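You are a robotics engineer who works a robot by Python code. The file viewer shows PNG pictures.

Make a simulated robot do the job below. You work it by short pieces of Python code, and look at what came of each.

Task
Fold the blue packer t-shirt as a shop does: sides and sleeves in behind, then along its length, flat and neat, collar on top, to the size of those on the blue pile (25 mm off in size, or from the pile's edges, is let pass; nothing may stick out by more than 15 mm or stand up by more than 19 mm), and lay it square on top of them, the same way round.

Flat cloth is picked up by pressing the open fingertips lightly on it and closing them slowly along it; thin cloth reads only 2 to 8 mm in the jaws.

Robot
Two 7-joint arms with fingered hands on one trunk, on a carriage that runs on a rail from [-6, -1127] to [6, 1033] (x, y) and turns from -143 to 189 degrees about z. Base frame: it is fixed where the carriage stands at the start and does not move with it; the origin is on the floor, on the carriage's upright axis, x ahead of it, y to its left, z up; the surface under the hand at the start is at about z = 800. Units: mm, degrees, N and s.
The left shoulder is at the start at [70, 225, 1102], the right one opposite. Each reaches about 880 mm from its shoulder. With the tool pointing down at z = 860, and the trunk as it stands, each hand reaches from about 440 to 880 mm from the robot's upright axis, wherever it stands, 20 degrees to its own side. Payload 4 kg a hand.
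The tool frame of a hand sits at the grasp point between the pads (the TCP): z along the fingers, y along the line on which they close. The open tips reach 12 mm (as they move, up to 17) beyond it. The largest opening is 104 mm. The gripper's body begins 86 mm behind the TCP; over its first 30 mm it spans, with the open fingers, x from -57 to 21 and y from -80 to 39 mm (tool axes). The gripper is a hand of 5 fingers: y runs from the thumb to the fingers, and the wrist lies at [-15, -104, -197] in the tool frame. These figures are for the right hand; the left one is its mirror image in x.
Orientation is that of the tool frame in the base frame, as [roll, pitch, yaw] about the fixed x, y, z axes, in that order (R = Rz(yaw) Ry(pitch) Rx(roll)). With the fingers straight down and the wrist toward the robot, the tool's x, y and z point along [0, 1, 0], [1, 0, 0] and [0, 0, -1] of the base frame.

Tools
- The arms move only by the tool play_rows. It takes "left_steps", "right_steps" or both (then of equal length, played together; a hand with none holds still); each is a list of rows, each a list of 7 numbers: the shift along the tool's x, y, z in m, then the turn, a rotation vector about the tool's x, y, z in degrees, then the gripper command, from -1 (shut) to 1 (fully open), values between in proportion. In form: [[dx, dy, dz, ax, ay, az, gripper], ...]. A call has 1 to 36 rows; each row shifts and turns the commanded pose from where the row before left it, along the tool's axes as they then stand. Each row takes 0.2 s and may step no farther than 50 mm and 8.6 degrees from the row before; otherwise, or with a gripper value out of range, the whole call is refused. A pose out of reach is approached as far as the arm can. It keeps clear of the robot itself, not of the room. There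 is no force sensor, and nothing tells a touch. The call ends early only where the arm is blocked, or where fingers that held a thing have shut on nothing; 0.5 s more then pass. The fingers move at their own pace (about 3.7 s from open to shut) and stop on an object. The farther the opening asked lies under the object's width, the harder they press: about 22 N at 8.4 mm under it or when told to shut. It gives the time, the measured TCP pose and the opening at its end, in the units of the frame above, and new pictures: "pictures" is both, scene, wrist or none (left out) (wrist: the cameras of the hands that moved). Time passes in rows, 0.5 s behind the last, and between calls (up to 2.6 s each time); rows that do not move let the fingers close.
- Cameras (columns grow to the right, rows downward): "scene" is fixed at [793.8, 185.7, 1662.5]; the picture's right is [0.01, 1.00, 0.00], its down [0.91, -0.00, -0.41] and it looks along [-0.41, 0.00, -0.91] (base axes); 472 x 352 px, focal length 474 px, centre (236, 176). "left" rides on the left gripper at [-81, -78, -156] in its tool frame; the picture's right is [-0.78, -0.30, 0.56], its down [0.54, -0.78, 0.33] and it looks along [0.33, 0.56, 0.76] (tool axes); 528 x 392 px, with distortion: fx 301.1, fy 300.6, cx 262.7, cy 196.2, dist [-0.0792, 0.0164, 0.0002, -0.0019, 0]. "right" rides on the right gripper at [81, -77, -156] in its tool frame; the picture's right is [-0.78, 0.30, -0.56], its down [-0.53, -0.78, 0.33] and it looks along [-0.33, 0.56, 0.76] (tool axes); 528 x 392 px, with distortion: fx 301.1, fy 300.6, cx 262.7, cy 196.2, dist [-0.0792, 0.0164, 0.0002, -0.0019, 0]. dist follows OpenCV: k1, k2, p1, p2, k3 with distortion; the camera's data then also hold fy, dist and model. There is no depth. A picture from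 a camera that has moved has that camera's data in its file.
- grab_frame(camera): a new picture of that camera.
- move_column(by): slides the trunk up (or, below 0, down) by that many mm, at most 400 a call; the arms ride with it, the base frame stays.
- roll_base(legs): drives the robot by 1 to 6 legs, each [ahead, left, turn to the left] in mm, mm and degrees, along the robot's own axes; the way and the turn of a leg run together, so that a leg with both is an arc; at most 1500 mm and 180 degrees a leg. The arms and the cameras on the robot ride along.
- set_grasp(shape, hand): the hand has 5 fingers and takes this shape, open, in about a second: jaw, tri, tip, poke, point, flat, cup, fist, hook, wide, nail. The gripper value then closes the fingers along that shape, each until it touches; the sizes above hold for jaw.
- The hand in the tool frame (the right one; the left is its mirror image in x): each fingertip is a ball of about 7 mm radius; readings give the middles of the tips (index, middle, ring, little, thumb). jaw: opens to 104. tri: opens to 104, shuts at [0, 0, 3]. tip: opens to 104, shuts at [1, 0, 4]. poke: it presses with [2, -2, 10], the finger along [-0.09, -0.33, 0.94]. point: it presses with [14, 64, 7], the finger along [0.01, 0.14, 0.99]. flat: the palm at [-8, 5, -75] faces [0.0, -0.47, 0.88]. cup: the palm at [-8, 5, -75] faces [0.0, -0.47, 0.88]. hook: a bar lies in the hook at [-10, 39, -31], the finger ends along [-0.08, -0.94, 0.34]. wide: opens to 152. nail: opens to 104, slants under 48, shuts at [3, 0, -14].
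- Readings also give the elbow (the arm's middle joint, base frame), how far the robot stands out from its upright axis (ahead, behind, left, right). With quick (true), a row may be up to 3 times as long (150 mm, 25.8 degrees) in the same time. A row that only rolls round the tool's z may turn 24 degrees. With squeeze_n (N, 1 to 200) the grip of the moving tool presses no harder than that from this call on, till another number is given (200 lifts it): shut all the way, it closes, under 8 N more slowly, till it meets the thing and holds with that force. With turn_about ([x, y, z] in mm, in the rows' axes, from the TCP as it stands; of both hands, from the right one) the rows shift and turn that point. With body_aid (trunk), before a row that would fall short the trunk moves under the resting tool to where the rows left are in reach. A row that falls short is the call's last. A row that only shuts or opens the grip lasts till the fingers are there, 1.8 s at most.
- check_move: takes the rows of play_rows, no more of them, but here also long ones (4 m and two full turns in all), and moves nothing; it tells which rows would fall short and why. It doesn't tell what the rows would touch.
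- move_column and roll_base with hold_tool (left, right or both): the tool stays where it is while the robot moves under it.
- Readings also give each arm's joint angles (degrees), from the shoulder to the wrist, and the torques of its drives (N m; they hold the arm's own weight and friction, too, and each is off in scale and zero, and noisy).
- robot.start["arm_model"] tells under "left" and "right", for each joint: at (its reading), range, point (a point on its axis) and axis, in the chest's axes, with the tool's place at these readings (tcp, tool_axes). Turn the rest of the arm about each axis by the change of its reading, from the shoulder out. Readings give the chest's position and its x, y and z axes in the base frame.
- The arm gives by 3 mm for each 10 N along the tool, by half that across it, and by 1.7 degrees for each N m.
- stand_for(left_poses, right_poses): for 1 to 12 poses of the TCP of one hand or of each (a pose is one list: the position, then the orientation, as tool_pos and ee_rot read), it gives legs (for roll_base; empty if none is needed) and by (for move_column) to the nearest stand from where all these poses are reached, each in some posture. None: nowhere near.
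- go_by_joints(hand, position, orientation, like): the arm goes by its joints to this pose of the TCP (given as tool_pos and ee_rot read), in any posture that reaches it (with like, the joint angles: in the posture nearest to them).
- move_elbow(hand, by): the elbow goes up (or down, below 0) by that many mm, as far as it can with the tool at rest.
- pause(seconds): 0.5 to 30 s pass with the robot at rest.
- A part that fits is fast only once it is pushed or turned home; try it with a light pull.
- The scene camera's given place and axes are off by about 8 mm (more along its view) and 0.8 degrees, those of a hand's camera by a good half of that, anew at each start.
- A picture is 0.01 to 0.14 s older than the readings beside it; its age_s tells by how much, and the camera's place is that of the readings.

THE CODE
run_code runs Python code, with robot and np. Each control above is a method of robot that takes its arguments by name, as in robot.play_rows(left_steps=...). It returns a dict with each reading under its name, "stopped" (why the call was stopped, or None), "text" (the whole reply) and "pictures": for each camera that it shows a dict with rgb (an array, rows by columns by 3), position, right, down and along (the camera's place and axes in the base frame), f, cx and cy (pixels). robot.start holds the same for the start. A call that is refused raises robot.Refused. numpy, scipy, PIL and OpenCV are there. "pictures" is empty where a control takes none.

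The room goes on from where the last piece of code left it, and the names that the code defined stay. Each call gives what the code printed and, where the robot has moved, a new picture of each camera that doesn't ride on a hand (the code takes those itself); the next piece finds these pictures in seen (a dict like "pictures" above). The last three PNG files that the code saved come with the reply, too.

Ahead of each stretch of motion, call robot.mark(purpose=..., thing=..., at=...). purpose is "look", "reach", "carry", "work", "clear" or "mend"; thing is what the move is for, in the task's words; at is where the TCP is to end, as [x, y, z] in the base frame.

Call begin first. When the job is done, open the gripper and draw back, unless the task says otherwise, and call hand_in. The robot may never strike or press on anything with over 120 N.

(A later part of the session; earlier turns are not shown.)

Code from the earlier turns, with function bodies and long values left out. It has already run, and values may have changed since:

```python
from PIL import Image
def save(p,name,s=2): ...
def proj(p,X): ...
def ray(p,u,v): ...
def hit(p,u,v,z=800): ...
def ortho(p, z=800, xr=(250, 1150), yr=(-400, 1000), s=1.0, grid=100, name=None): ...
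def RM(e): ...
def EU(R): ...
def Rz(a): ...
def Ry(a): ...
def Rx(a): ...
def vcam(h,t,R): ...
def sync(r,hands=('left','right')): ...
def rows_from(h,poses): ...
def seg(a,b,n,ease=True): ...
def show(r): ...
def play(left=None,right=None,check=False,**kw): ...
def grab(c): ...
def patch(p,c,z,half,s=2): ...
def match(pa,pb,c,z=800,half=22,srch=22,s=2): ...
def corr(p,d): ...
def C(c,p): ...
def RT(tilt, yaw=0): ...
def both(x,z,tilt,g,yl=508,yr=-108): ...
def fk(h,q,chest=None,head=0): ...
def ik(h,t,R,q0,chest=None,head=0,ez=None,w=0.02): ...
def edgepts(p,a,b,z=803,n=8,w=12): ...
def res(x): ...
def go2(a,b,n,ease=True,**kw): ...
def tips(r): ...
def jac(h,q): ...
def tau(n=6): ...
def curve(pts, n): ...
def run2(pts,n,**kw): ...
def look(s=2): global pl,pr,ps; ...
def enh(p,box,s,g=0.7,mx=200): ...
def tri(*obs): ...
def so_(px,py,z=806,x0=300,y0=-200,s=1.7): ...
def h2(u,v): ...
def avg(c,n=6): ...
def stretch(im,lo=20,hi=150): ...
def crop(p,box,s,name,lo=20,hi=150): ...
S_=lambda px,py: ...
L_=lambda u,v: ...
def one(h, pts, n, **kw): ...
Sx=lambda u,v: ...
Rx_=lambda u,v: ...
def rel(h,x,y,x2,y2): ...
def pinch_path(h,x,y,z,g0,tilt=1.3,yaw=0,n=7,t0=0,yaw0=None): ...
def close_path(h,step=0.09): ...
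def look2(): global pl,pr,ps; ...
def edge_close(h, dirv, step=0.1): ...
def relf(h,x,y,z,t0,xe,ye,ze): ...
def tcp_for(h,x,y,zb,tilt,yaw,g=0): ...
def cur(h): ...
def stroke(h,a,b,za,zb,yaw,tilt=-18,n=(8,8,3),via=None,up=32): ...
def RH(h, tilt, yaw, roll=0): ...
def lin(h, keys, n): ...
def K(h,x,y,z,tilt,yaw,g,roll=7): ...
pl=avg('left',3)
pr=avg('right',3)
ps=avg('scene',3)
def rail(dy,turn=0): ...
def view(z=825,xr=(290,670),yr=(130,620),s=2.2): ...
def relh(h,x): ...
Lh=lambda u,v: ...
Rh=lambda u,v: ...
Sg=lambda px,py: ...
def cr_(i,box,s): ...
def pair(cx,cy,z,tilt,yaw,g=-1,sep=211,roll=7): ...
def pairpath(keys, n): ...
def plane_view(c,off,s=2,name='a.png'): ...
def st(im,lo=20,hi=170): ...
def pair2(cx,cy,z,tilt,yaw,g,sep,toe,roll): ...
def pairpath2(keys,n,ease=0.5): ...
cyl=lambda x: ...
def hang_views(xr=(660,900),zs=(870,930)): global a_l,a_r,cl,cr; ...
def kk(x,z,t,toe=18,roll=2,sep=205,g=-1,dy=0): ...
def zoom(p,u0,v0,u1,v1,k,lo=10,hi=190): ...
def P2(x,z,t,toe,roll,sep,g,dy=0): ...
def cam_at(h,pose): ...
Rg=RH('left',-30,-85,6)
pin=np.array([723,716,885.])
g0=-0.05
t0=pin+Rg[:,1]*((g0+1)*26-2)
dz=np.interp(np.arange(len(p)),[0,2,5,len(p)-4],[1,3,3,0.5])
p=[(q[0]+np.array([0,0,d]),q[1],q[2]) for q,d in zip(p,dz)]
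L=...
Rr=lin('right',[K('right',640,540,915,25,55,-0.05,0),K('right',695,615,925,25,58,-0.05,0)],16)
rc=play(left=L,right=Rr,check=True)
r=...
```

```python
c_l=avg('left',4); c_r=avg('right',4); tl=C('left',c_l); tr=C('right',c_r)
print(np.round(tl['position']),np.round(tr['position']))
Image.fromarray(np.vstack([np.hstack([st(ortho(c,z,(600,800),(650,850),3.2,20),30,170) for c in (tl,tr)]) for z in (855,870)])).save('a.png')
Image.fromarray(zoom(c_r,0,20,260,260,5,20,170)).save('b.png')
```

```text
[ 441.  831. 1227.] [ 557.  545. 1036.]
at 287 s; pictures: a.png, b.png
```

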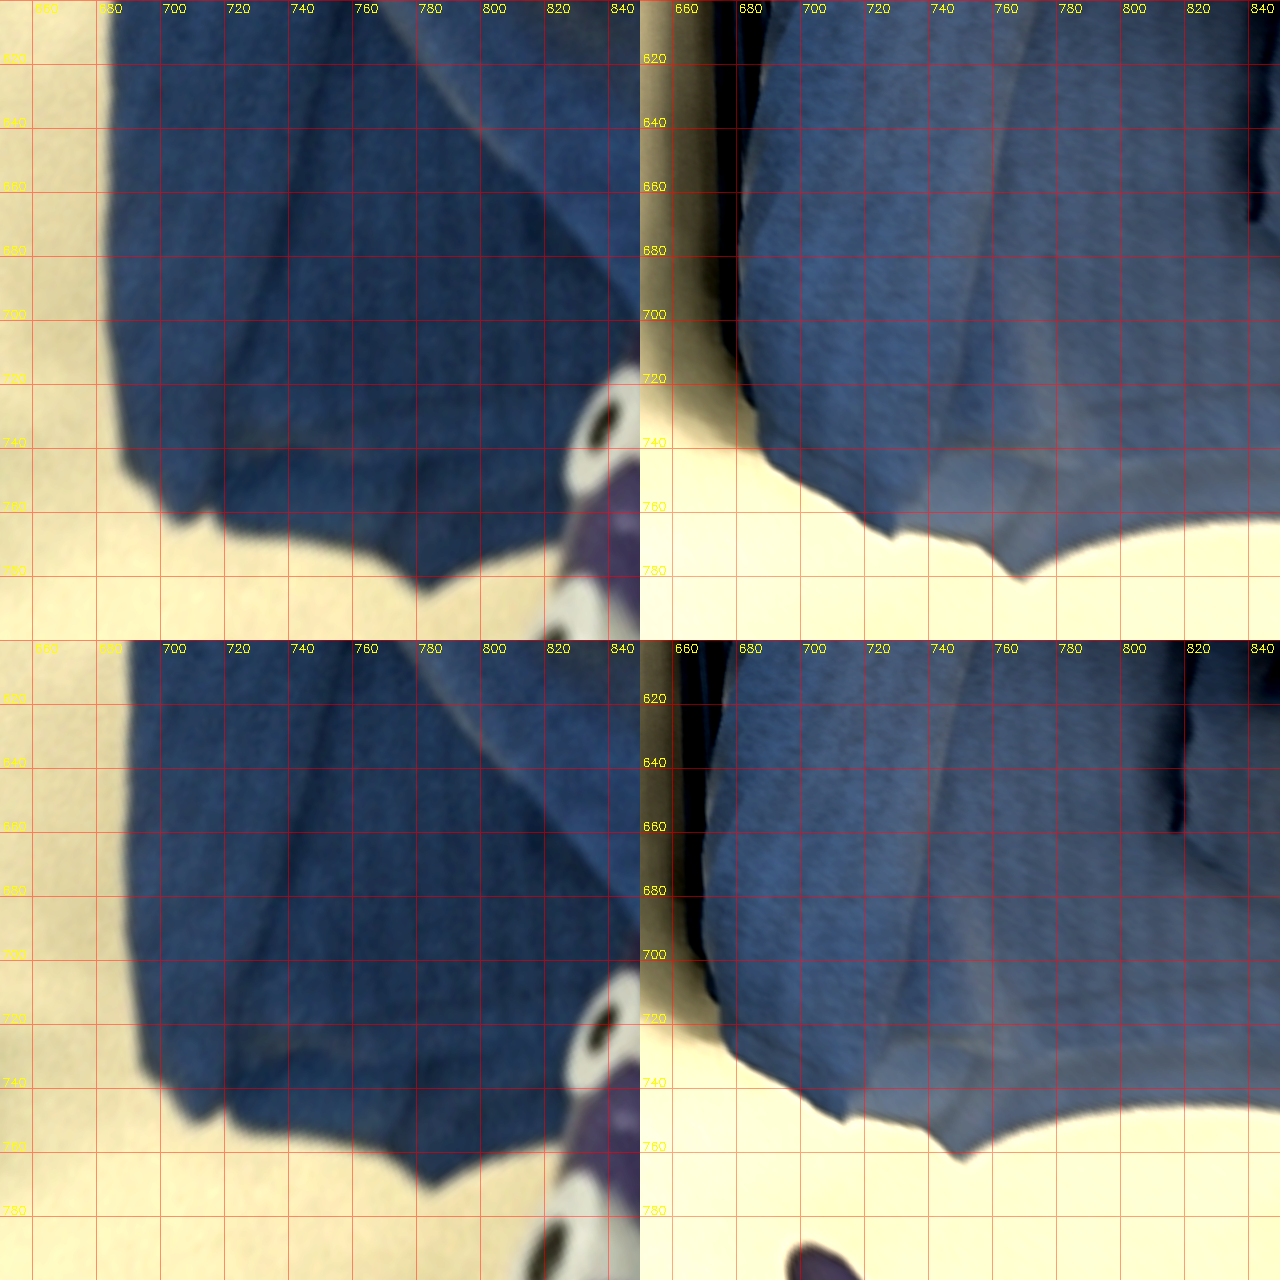

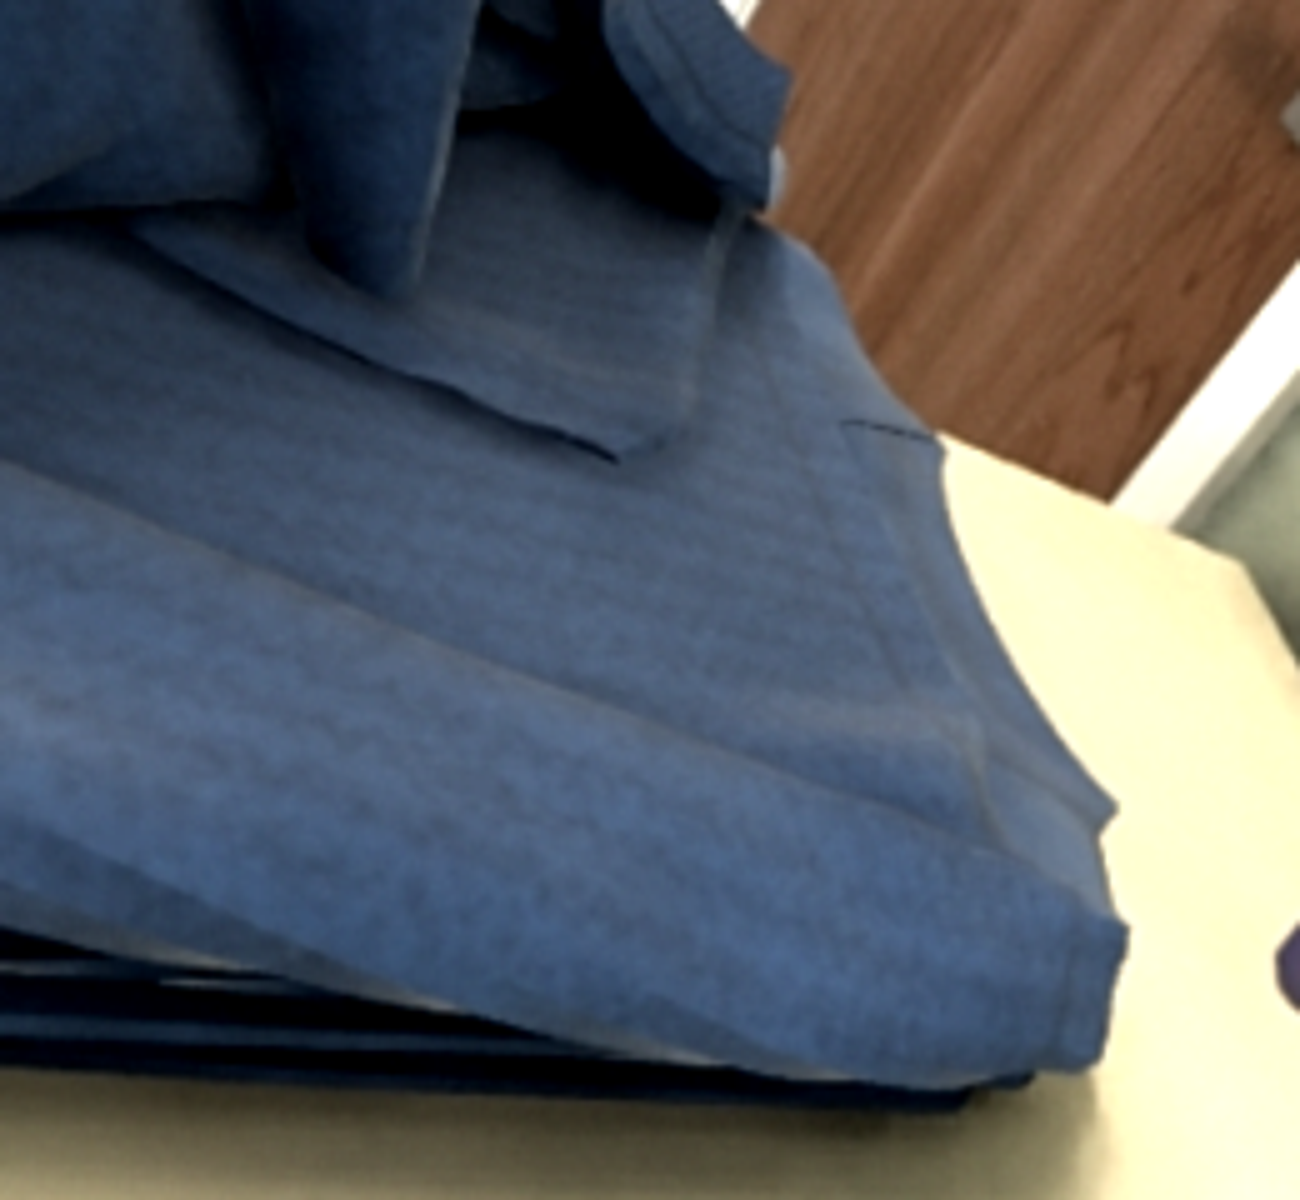

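```python
for (t,yw) in [(48,62),(48,56),(48,50)]:
    Rg=RH('right',t,yw,0); pin=np.array([716,704,868.]); g0=-0.05
    t0=pin-Rg[:,1]*((g0+1)*26-2)
    Rr=lin('right',[(t0+np.array([-14,-38,14]),RH('right',t-6,yw,0),g0),(t0,Rg,g0)],10)
    print(t,yw,np.round(t0),np.round(ik('right',t0,Rg,np.array(r['right_joint angles']),head=-12)[0]))
    rc=play(right=Rr,check=True)
    if 'every row is in reach' in rc['text']: break
```

```text
48 62 [709. 691. 851.] [ 57. -13. -43.  31. 118. -41. -93.]
every row is in reach
right fingertips at the last pose, as now bent (base frame): [[715.0, 715.0, 871.0], [730.0, 708.0, 872.0], [744.0, 697.0, 875.0], [753.0, 684.0, 884.0], [699.0, 674.0, 825.0]]
at 287 s; pictures: scene
```

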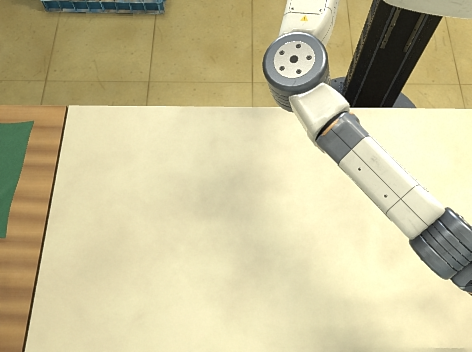

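```python
Rr=lin('right',[(t0+np.array([-6,-16,22]),RH('right',44,62,0),g0),(t0,Rg,g0)],10)
robot.mark(purpose='mend',thing='blue packer t-shirt: right hem corner, to refold it',at=[float(v) for v in pin])
r=play(right=Rr); look2()
Image.fromarray(np.hstack([zoom(pl,230,40,410,220,4),zoom(pr,150,170,330,350,4)])).save('s.png')
```

```text
t 289.1 stopped None
left [548.5, 855.8, 1071.9] [-180.0, -0.2, 55.2] w 3.2 cmd [ 548.  855. 1072.] q [68.3, 78.4, -37.4, 111.8, 91.6, -84.1, 9.2] tau [8.18, 7.59, 4.72, -0.72, 0.03, 0.83, -0.1] elb [265.0, 1109.0, 1104.0]
right [709.1, 691.5, 851.1] [131.9, -0.2, 151.9] w 48.5 cmd [708.9 690.6 851.1] q [59.7, -10.5, -55.6, 31.4, 133.3, -38.0, -95.6] tau [18.96, -4.78, 2.84, 6.03, 0.77, 0.0, -0.01] elb [327.0, 379.0, 961.0]
base [7.1, 594.4, -12.0] [2.9, 596.9, 1119.0]
at 289 s; pictures: scene, h.png, s.png
```

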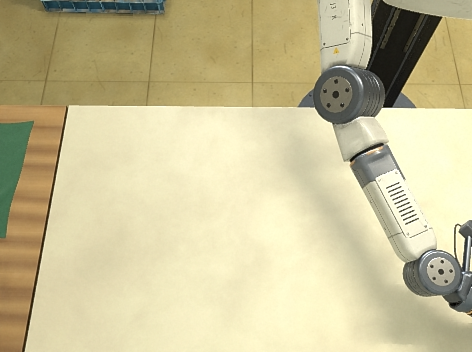

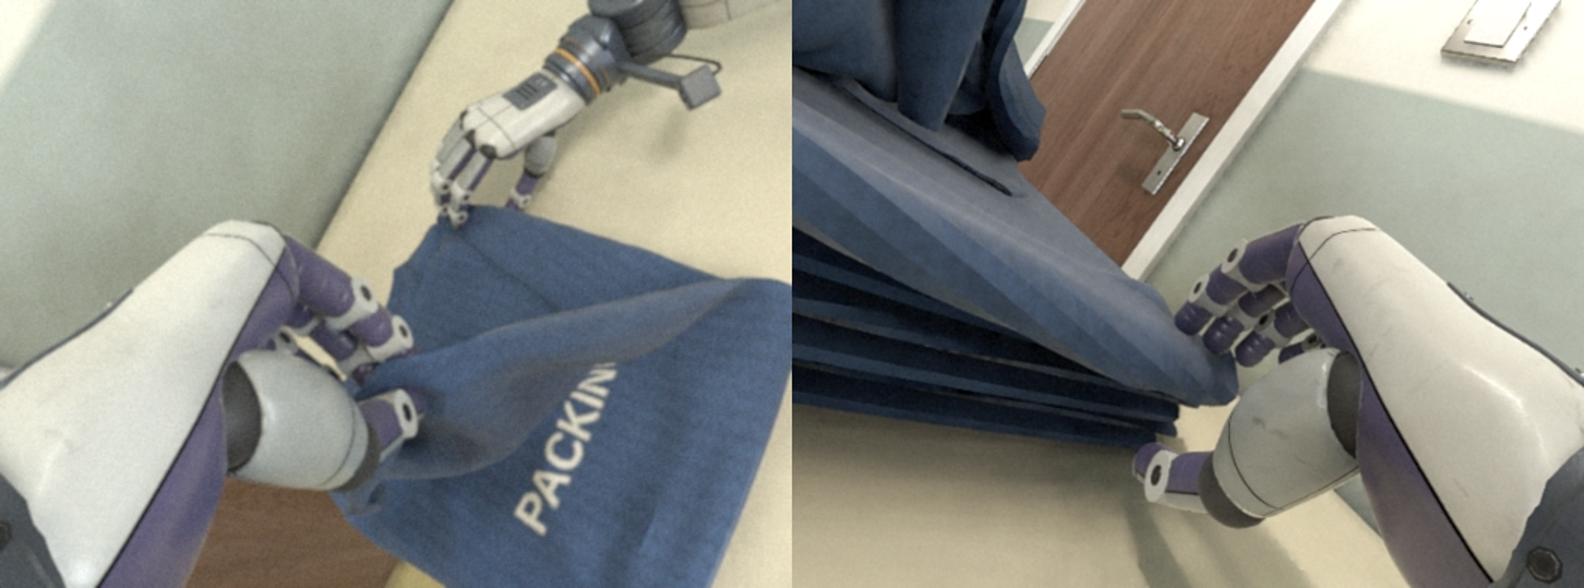

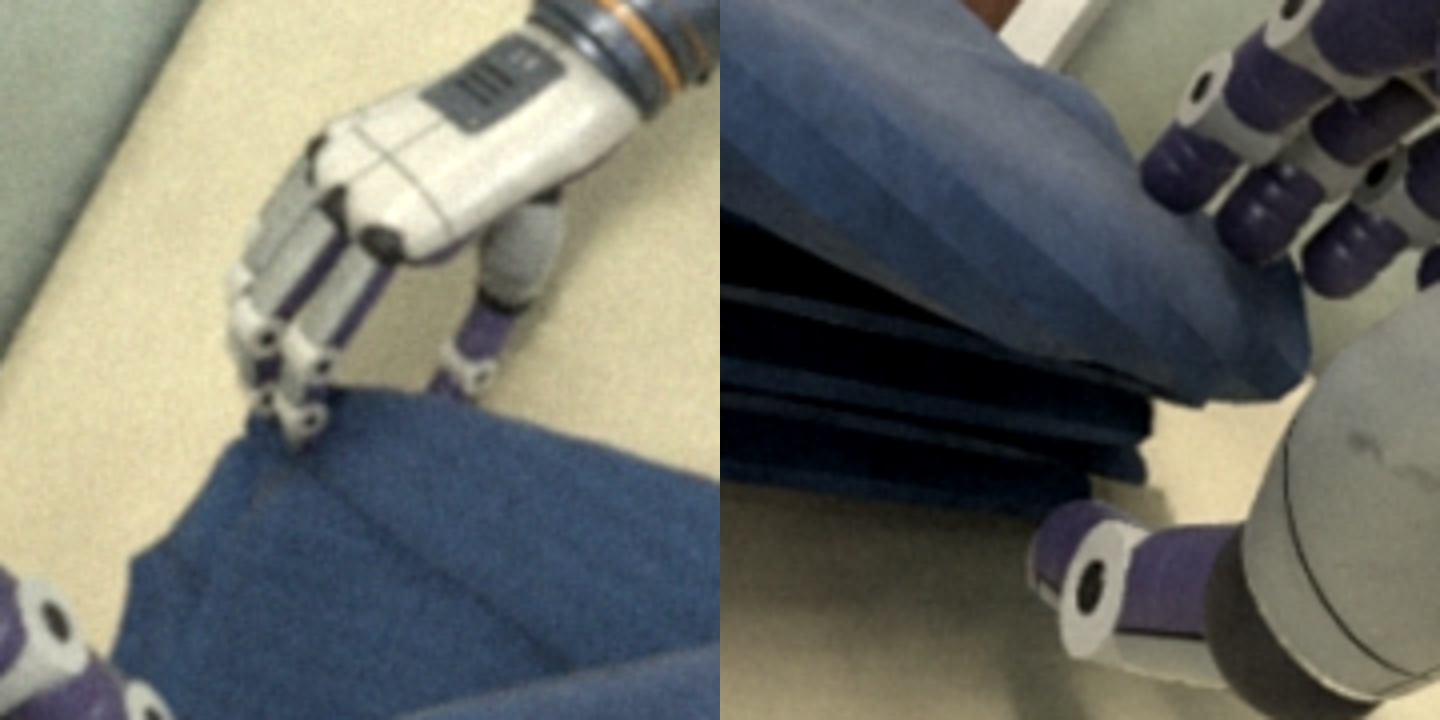

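```python
r=play(right=edge_close('right',-Rg[:,1]))
r=play(right=lin('right',[K('right',700,680,925,38,58,-1,0)],5)); look2()
Image.fromarray(np.hstack([zoom(pl,230,20,410,200,4),zoom(pr,150,170,330,350,4)])).save('s.png')
```

```text
t 292.7 stopped None
left [548.6, 855.9, 1071.8] [-180.0, -0.2, 55.2] w 3.2 cmd [ 548.  855. 1072.] q [68.2, 78.4, -37.4, 111.9, 91.6, -84.0, 9.2] tau [8.51, 7.21, 4.83, -0.9, 0.02, 0.77, -0.07] elb [265.0, 1110.0, 1105.0]
right [716.1, 705.4, 867.7] [132.0, -0.2, 151.8] w 9.2 cmd [716. 704. 868.] q [63.8, -12.3, -62.7, 27.8, 143.1, -36.8, -97.6] tau [19.46, -3.73, 2.19, 5.62, 0.69, -0.2, 0.02] elb [336.0, 388.0, 983.0]
base [7.1, 594.4, -12.0] [3.0, 596.9, 1119.6]
t 294.5 stopped None
left [548.4, 856.1, 1071.8] [-180.0, -0.2, 55.2] w 3.2 cmd [ 548.  855. 1072.] q [68.1, 78.5, -37.4, 111.9, 91.6, -84.0, 9.2] tau [8.95, 6.32, 4.86, -0.83, 0.0, 0.71, -0.1] elb [265.0, 1110.0, 1105.0]
right [700.3, 680.8, 925.1] [142.0, -0.1, 147.9] w 5.3 cmd [700. 680. 925.] q [77.1, 1.5, -85.9, 54.6, 133.6, -19.5, -58.9] tau [20.92, -1.06, 6.0, 1.99, 0.43, 0.62, 0.02] elb [352.0, 305.0, 1045.0]
base [7.1, 594.4, -12.0] [2.9, 597.0, 1119.6]
at 295 s; pictures: scene, h.png, s.png
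```

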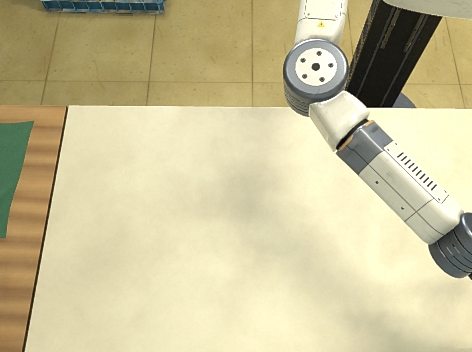

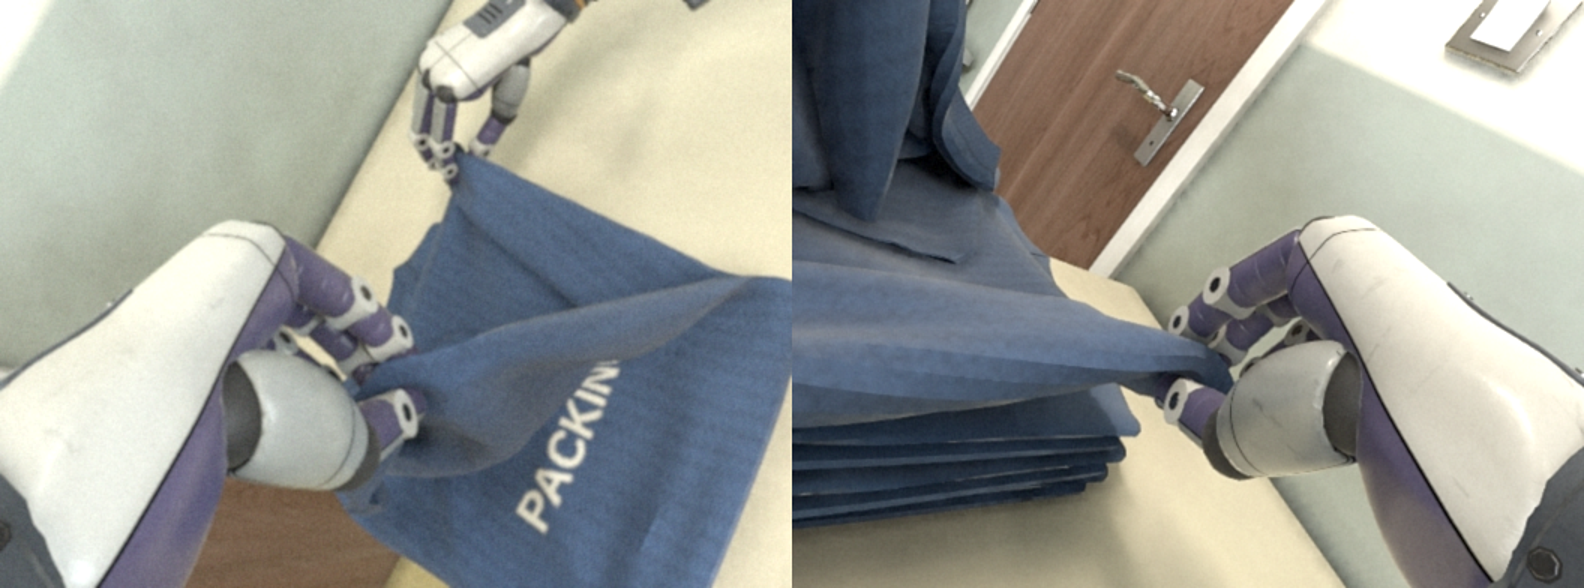

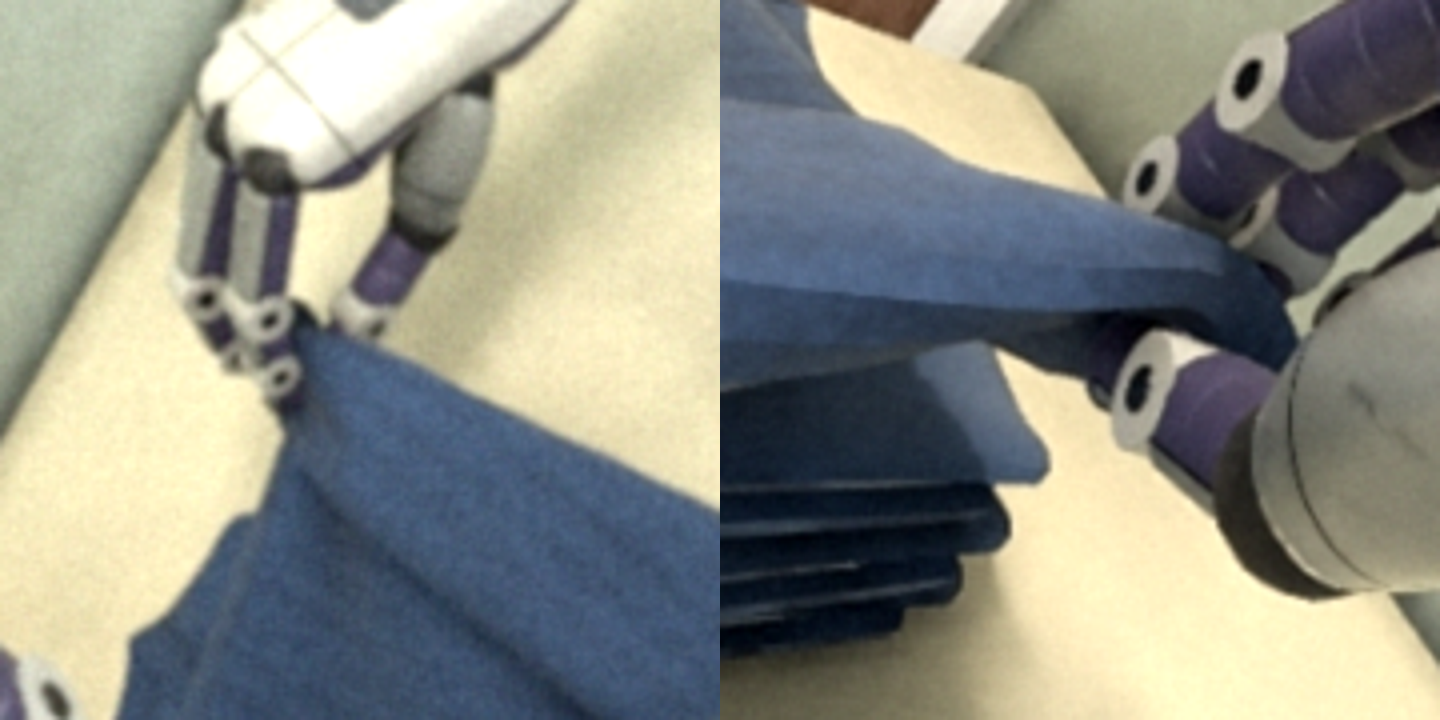

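```python
L=lin('left',[K('left',585,835,1175,12,-24,-1,0),K('left',648,762,1290,25,-12,-1,0)],22)
Rr=lin('right',[K('right',662,570,1080,31,36,-1,0),K('right',595,380,1220,27,10,-1,0),K('right',530,203,1290,25,-12,-1,0)],22)
print([round(float(np.linalg.norm(a[0]-b[0]))) for a,b in zip(L,Rr)])
rc=play(left=L,right=Rr,check=True)
if 'every row is in reach' in rc['text']:
    robot.mark(purpose='mend',thing='blue packer t-shirt: lift it open to refold',at=[648,762,1440])
    r=play(left=L,right=Rr)
    r=robot.move_column(by=150); sync(r); show(r)
    look2()
```

```text
[273, 271, 271, 272, 275, 281, 290, 301, 316, 335, 355, 377, 400, 423, 445, 467, 488, 508, 527, 544, 559, 571]
every row is in reach
left fingertips at the last pose, as now bent (base frame): [[659.0, 754.0, 1290.0], [661.0, 772.0, 1290.0], [659.0, 790.0, 1291.0], [657.0, 805.0, 1303.0], [645.0, 764.0, 1287.0]]
right fingertips at the last pose, as now bent (base frame): [[545.0, 210.0, 1291.0], [540.0, 191.0, 1291.0], [530.0, 176.0, 1292.0], [523.0, 162.0, 1304.0], [528.0, 208.0, 1288.0]]
t 301.1 stopped None
left [649.5, 763.2, 1289.2] [155.0, -0.2, 78.2] w 2.1 cmd [ 648.  762. 1290.] q [98.9, 47.8, -43.4, 96.0, 57.6, -95.0, 32.4] tau [12.98, 0.07, 3.94, -0.63, -0.41, 1.01, -0.11] elb [396.0, 992.0, 1170.0]
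right [531.4, 204.4, 1290.2] [155.0, 0.0, 78.0] w 3.9 cmd [ 530.  203. 1290.] q [109.1, 50.7, -59.1, 96.7, 64.0, -88.5, 39.1] tau [14.61, -2.67, 4.74, -0.61, -0.94, 0.78, 0.1] elb [181.0, 72.0, 1203.0]
base [7.1, 594.4, -12.0] [3.5, 597.1, 1119.1]
t 303.9 stopped None
left [649.3, 762.5, 1438.7] [155.0, -0.2, 78.2] w 2.1 cmd [ 649.3  762.5 1438.7] q [98.7, 47.9, -43.3, 96.3, 57.6, -95.0, 32.6] tau [13.76, -0.99, 3.83, -0.93, -0.45, 0.83, -0.18] elb [396.0, 992.0, 1320.0]
right [532.0, 204.1, 1439.5] [155.0, 0.0, 78.0] w 3.9 cmd [ 532.   204.1 1439.5] q [108.9, 50.8, -59.0, 96.8, 63.9, -88.5, 39.1] tau [14.93, -2.4, 4.9, -0.81, -0.74, 0.75, -0.03] elb [181.0, 71.0, 1354.0]
base [7.1, 594.4, -12.0] [3.9, 596.8, 1270.0]
at 305 s; pictures: scene, h.png, s.png
```

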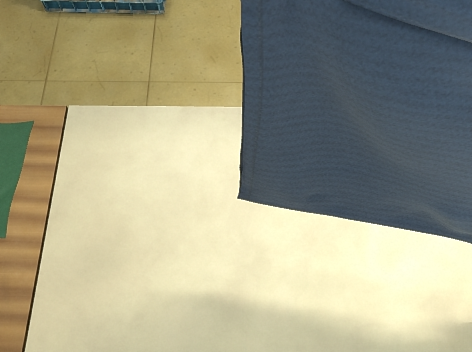

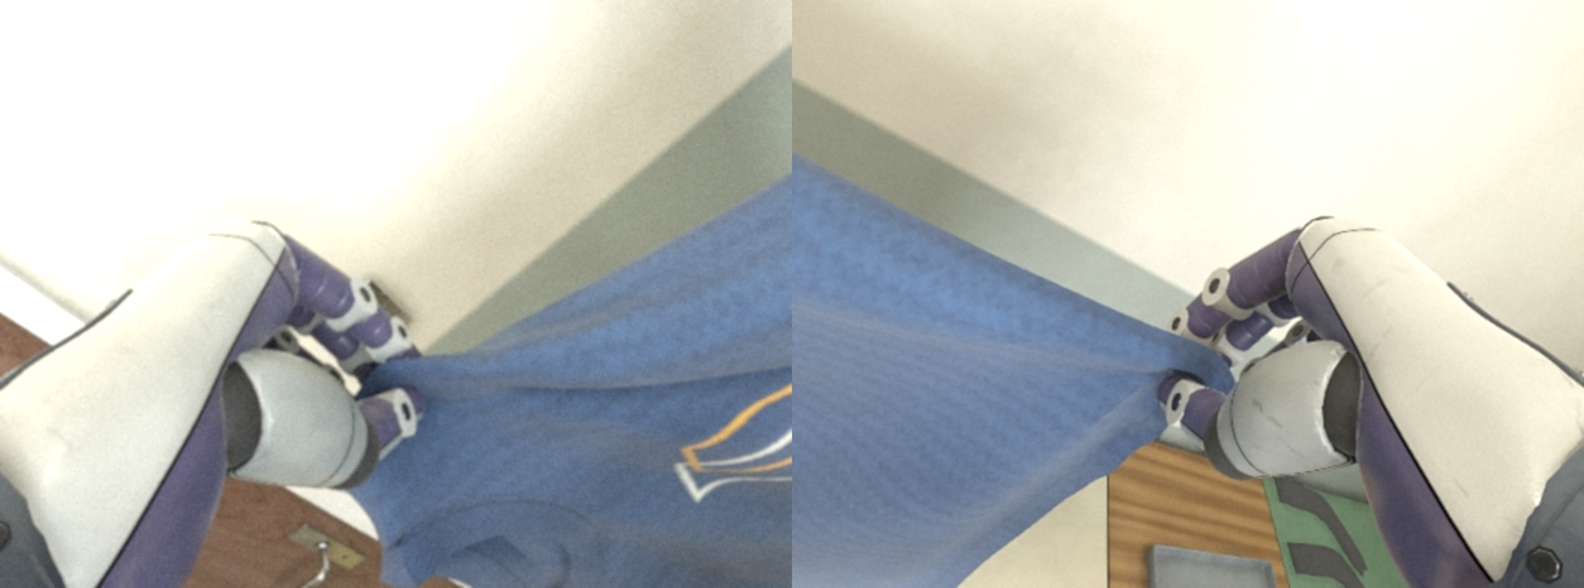

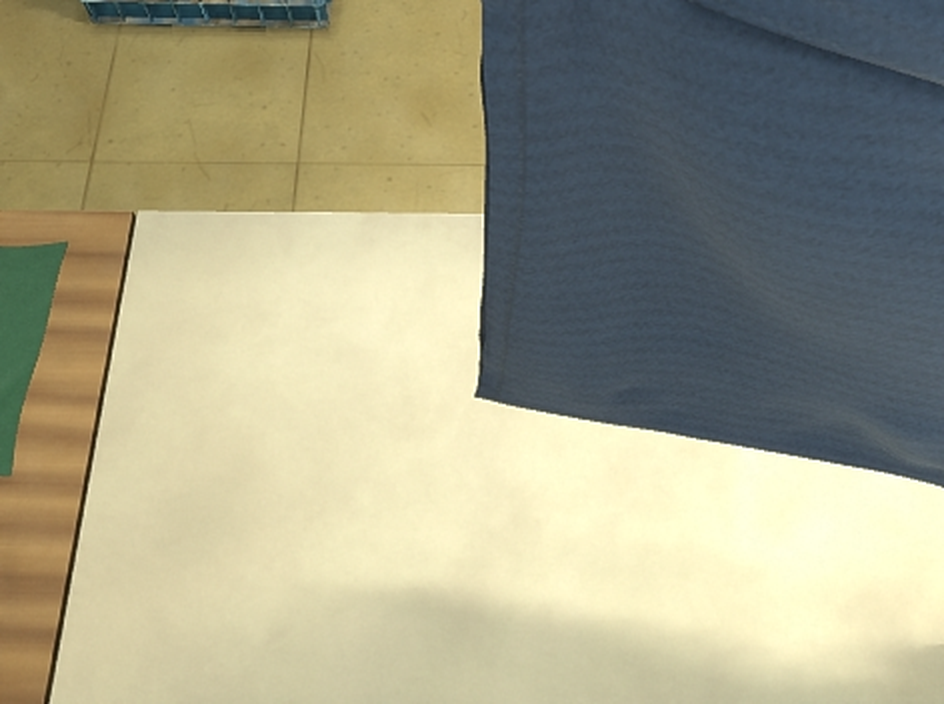

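```python
robot.mark(purpose='mend',thing='blue packer t-shirt: back to the table to refold',at=[600,475,1440])
r=robot.roll_base(legs=[rail(-405,12)]); sync(r); show(r)
look2()
```

```text
t 308.0 stopped None
left [599.6, 485.6, 1439.6] [155.0, -0.2, 90.0] w 2.1 cmd [ 599.6  485.6 1439.6] q [98.7, 47.9, -43.3, 96.1, 57.6, -94.9, 32.4] tau [13.23, -0.75, 3.73, -0.72, -0.51, 0.87, -0.13] elb [305.0, 659.0, 1320.0]
right [598.9, -85.6, 1440.3] [155.0, -0.1, 89.8] w 3.9 cmd [ 598.9  -85.6 1440.3] q [108.9, 50.7, -59.0, 96.8, 63.9, -88.5, 39.1] tau [13.86, -1.7, 5.22, -0.89, -0.76, 0.88, 0.03] elb [283.0, -286.0, 1354.0]
base [0.7, 191.1, -0.2] [1.6, 190.8, 1270.0]
at 309 s; pictures: scene, h.png, s.png
```

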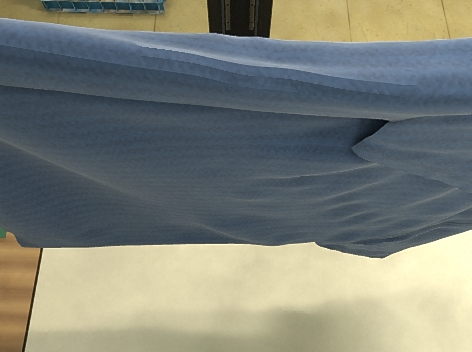

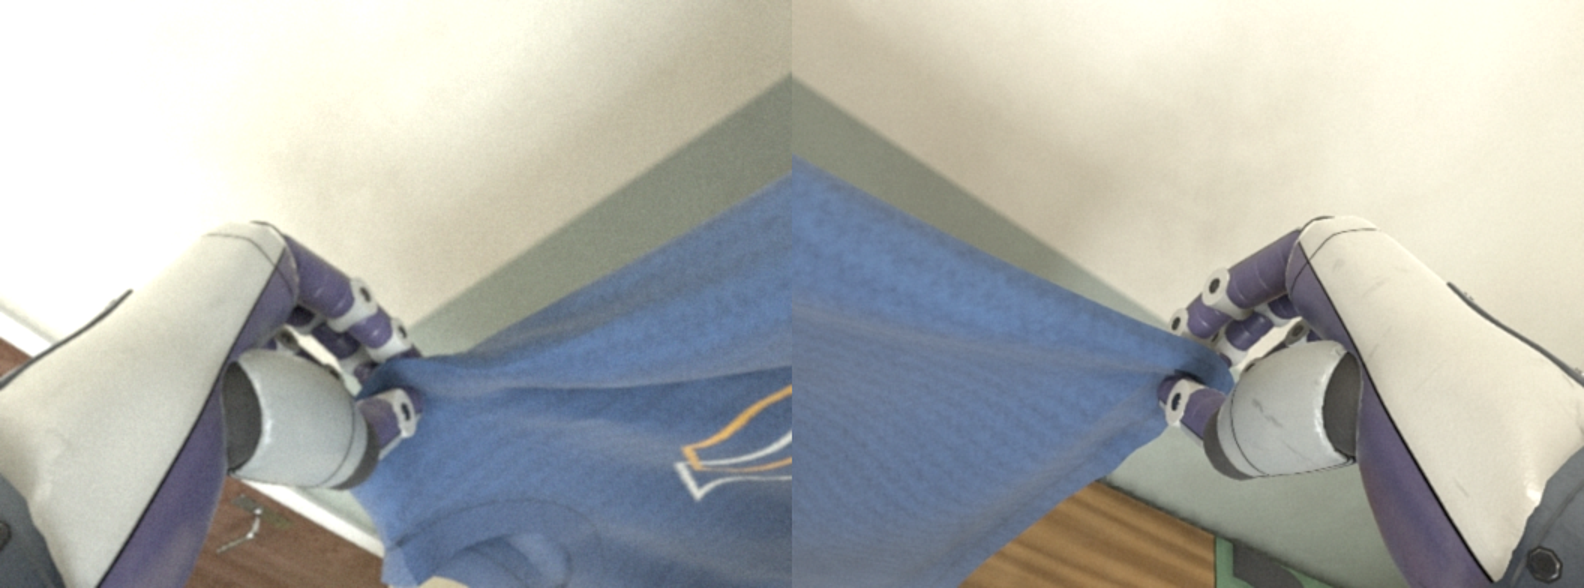

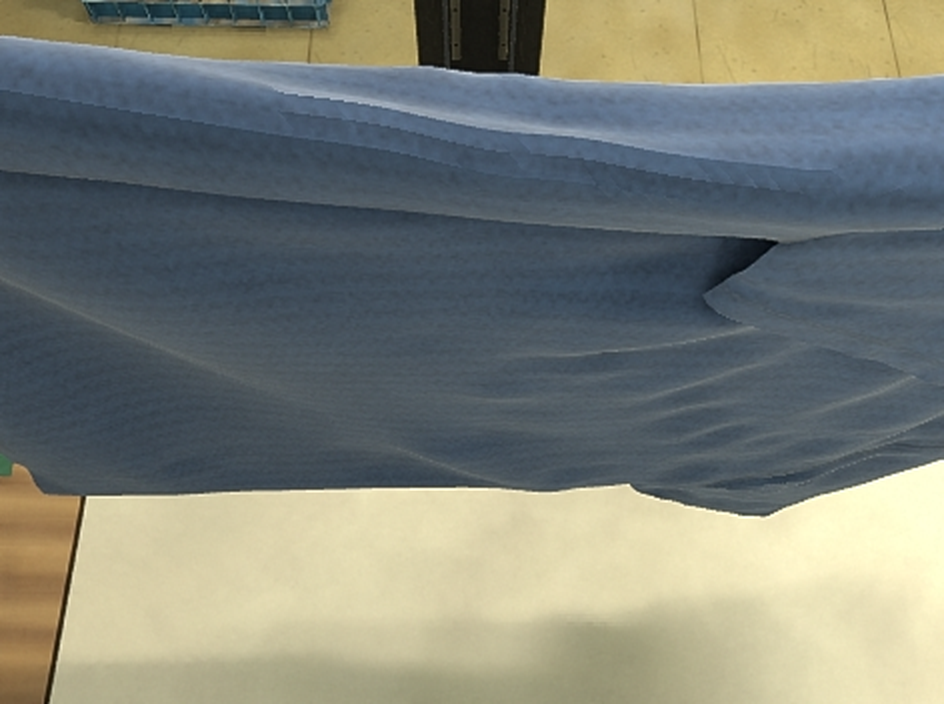

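```python
c=C('scene',ps)
def hx(c,u,v,x):
    d=ray(c,u,v); return np.round(c['position']+d*(x-c['position'][0])/d[0])
for nm,(u,v) in dict(top0=(0,18),top1=(120,30),top2=(236,35),top3=(345,42),top4=(471,38),flap0=(0,86),flap1=(236,110),armpit=(388,120),cufflow=(353,148),hemc=(24,247),side=(236,244),Bcufflow=(316,243),Bcufftop=(383,258)).items():
    print(nm,[hx(c,u,v,x).tolist() for x in (590,605,620,640)])
cl=C('left',pl); cr=C('right',pr)
for nm,cc,pts in (('L',cl,[(528,117),(430,180),(330,230),(290,238)]),('R',cr,[(0,103),(80,150),(180,198),(260,228)])):
    for u,v in pts: print(nm,(u,v),[hx(cc,u,v,x).tolist() for x in (590,605)])
```

```text
top0 [[590.0, 43.0, 1436.0], [605.0, 54.0, 1452.0], [620.0, 64.0, 1469.0], [640.0, 78.0, 1491.0]]
top1 [[590.0, 113.0, 1426.0], [605.0, 118.0, 1443.0], [620.0, 123.0, 1461.0], [640.0, 131.0, 1484.0]]
top2 [[590.0, 184.0, 1423.0], [605.0, 184.0, 1440.0], [620.0, 184.0, 1458.0], [640.0, 184.0, 1481.0]]
top3 [[590.0, 253.0, 1417.0], [605.0, 248.0, 1435.0], [620.0, 243.0, 1453.0], [640.0, 236.0, 1477.0]]
top4 [[590.0, 330.0, 1422.0], [605.0, 320.0, 1439.0], [620.0, 309.0, 1457.0], [640.0, 294.0, 1480.0]]
flap0 [[590.0, 11.0, 1365.0], [605.0, 24.0, 1387.0], [620.0, 37.0, 1409.0], [640.0, 55.0, 1438.0]]
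flap1 [[590.0, 184.0, 1336.0], [605.0, 184.0, 1360.0], [620.0, 184.0, 1384.0], [640.0, 184.0, 1415.0]]
armpit [[590.0, 308.0, 1323.0], [605.0, 299.0, 1347.0], [620.0, 290.0, 1372.0], [640.0, 277.0, 1406.0]]
cufflow [[590.0, 291.0, 1273.0], [605.0, 283.0, 1302.0], [620.0, 275.0, 1330.0], [640.0, 265.0, 1368.0]]
hemc [[590.0, -149.0, 927.0], [605.0, -124.0, 981.0], [620.0, -99.0, 1036.0], [640.0, -66.0, 1109.0]]
side [[590.0, 185.0, 955.0], [605.0, 185.0, 1007.0], [620.0, 185.0, 1060.0], [640.0, 185.0, 1130.0]]
Bcufflow [[590.0, 306.0, 964.0], [605.0, 297.0, 1016.0], [620.0, 288.0, 1068.0], [640.0, 276.0, 1137.0]]
Bcufftop [[590.0, 431.0, 879.0], [605.0, 413.0, 937.0], [620.0, 394.0, 995.0], [640.0, 370.0, 1073.0]]
L (528, 117) [[590.0, 335.0, 1438.0], [605.0, 326.0, 1424.0]]
L (430, 180) [[590.0, 385.0, 1436.0], [605.0, 382.0, 1423.0]]
L (330, 230) [[590.0, 440.0, 1443.0], [605.0, 445.0, 1430.0]]
L (290, 238) [[590.0, 460.0, 1452.0], [605.0, 467.0, 1441.0]]
R (0, 103) [[590.0, 67.0, 1447.0], [605.0, 76.0, 1435.0]]
R (80, 150) [[590.0, 29.0, 1448.0], [605.0, 33.0, 1436.0]]
R (180, 198) [[590.0, -23.0, 1456.0], [605.0, -25.0, 1444.0]]
R (260, 228) [[590.0, -66.0, 1467.0], [605.0, -74.0, 1457.0]]
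at 309 s; pictures: none, as the robot has not moved
```

```python
kl=[(740,486,1400,33),(858,487,1325,41),(835,487,1275,40),(672,487,1150,32),(578,487,1055,26),(572,487,1015,24)]
kr=[(740,-104,1415,33),(858,-116,1352,41),(835,-118,1303,40),(672,-118,1179,32),(578,-118,1084,26),(572,-118,1044,24)]
L=lin('left',[K('left',x,y,z,t,0,-1,0) for x,y,z,t in kl],34); Rr=lin('right',[K('right',x,y,z,t,0,-1,0) for x,y,z,t in kr],34)
d=[np.linalg.norm(a[0]-b[0]) for a,b in zip(L,Rr)]; print(np.round(d)); print(np.round([a[0]-b[0] for a,b in zip(L,Rr)][::4]))
rc=play(left=L,right=Rr,check=True)
if 'every row is in reach' in rc['text']:
    robot.mark(purpose='mend',thing='blue packer t-shirt: lay it face down to refold',at=[572,487,1015])
    r=play(left=L,right=Rr); look2()
```

```text
[573. 575. 577. 579. 581. 584. 586. 589. 591. 594. 597. 599. 602. 603.
 605. 605. 606. 606. 606. 606. 606. 606. 606. 606. 606. 606. 606. 606.
 606. 606. 606. 606. 606. 606.]
[[  1. 573.  -2.]
 [  1. 581.  -8.]
 [  0. 591. -16.]
 [ -2. 601. -23.]
 [  2. 605. -26.]
 [  3. 605. -27.]
 [  2. 605. -28.]
 [  1. 605. -28.]
 [  0. 605. -29.]]
every row is in reach
left fingertips at the last pose, as now bent (base frame): [[584.0, 482.0, 1015.0], [582.0, 499.0, 1015.0], [576.0, 515.0, 1015.0], [571.0, 531.0, 1028.0], [568.0, 489.0, 1012.0]]
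right fingertips at the last pose, as now bent (base frame): [[584.0, -109.0, 1045.0], [584.0, -129.0, 1045.0], [576.0, -146.0, 1046.0], [573.0, -161.0, 1058.0], [569.0, -116.0, 1042.0]]
t 316.3 stopped None
left [572.1, 486.3, 1014.9] [155.7, 0.3, 89.8] w 1.8 cmd [ 572.  487. 1015.] q [35.1, 67.8, -49.2, 122.0, 15.3, -53.0, 66.3] tau [8.71, 13.22, 4.94, 0.39, -0.75, -0.21, -0.23] elb [165.0, 725.0, 1160.0]
right [573.0, -116.4, 1044.0] [155.8, 0.1, 90.3] w 3.9 cmd [ 572. -118. 1044.] q [54.2, 73.5, -66.6, 122.8, 19.9, -51.3, 70.3] tau [10.63, 8.44, 7.21, 0.75, -0.95, -0.22, -0.15] elb [168.0, -354.0, 1209.0]
base [0.7, 191.0, -0.2] [1.5, 191.5, 1269.5]
at 317 s; pictures: scene, h.png, s.png
```

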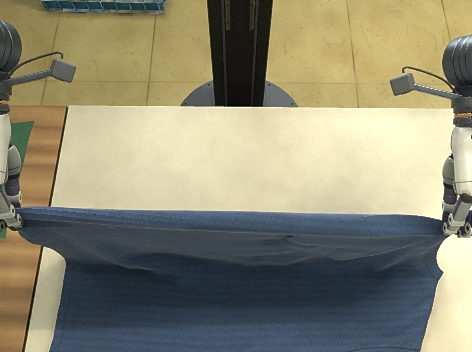

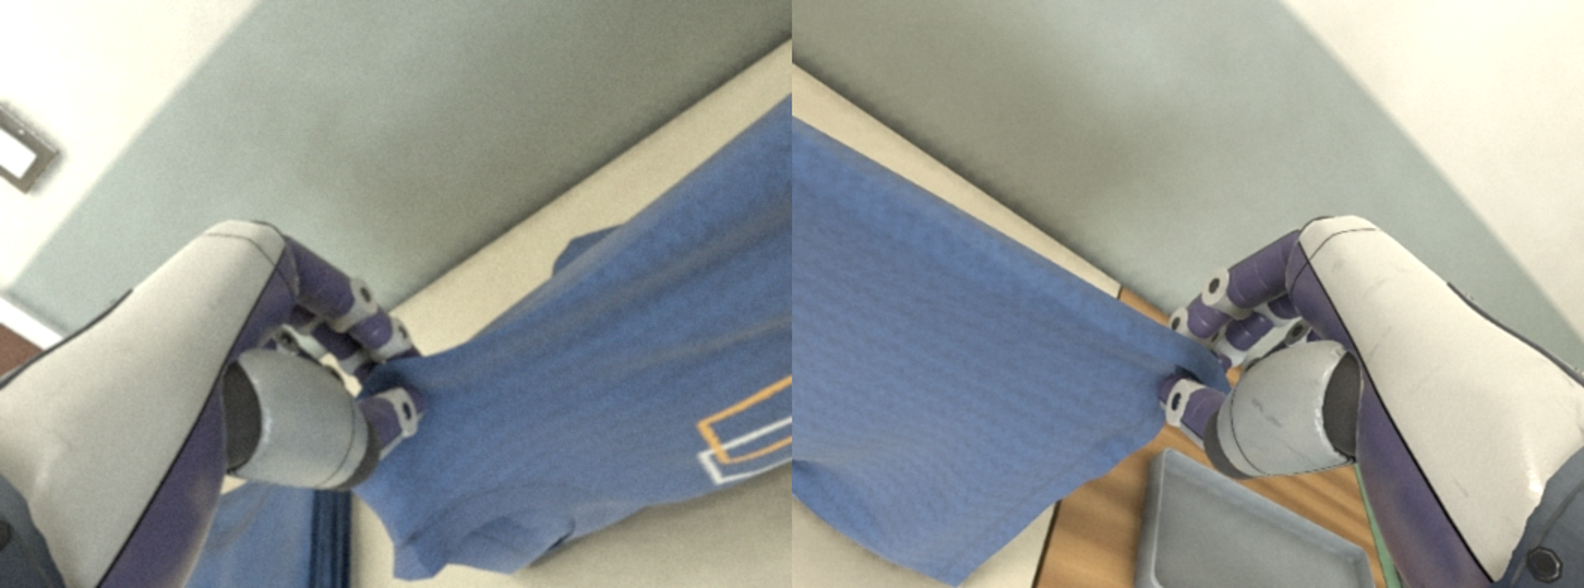

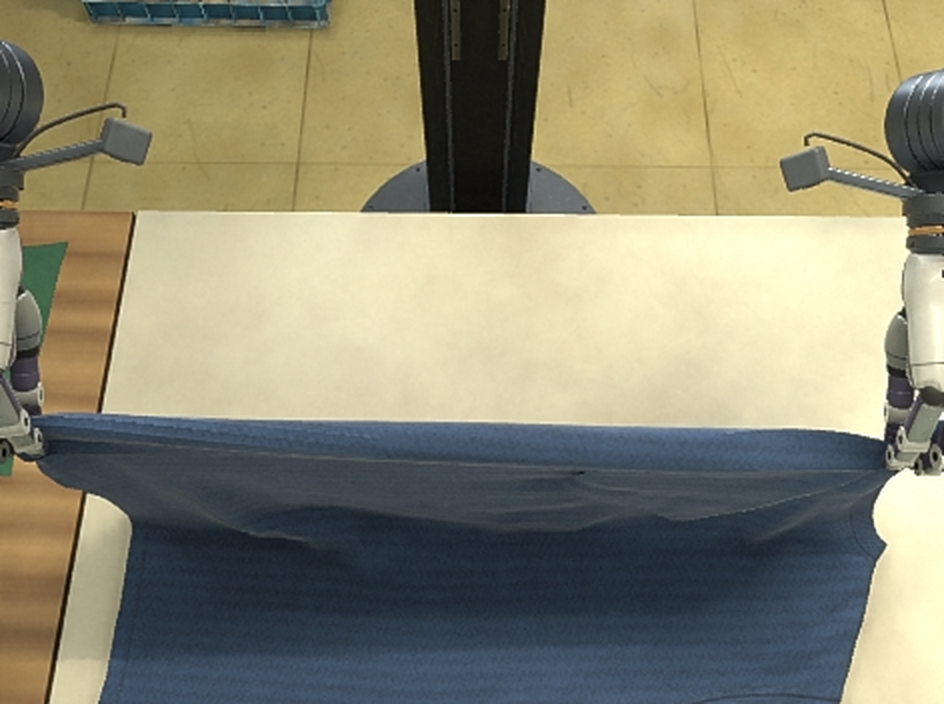

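```python
pa=avg('scene',4); c=C('scene',pa)
Image.fromarray(st(ortho(c,804,(440,760),(-220,620),2,50),10,150)).save('a.png')
for z in (830,850,870): print(z,np.round(hit(c,338,260,z)))
cl=C('left',pl)
Image.fromarray(st(ortho(cl,804,(450,950),(200,800),1.5,50),10,170)).save('b.png')
```

```text
830 [582. 366. 830.]
850 [587. 362. 850.]
870 [592. 358. 870.]
at 317 s; pictures: a.png, b.png
```

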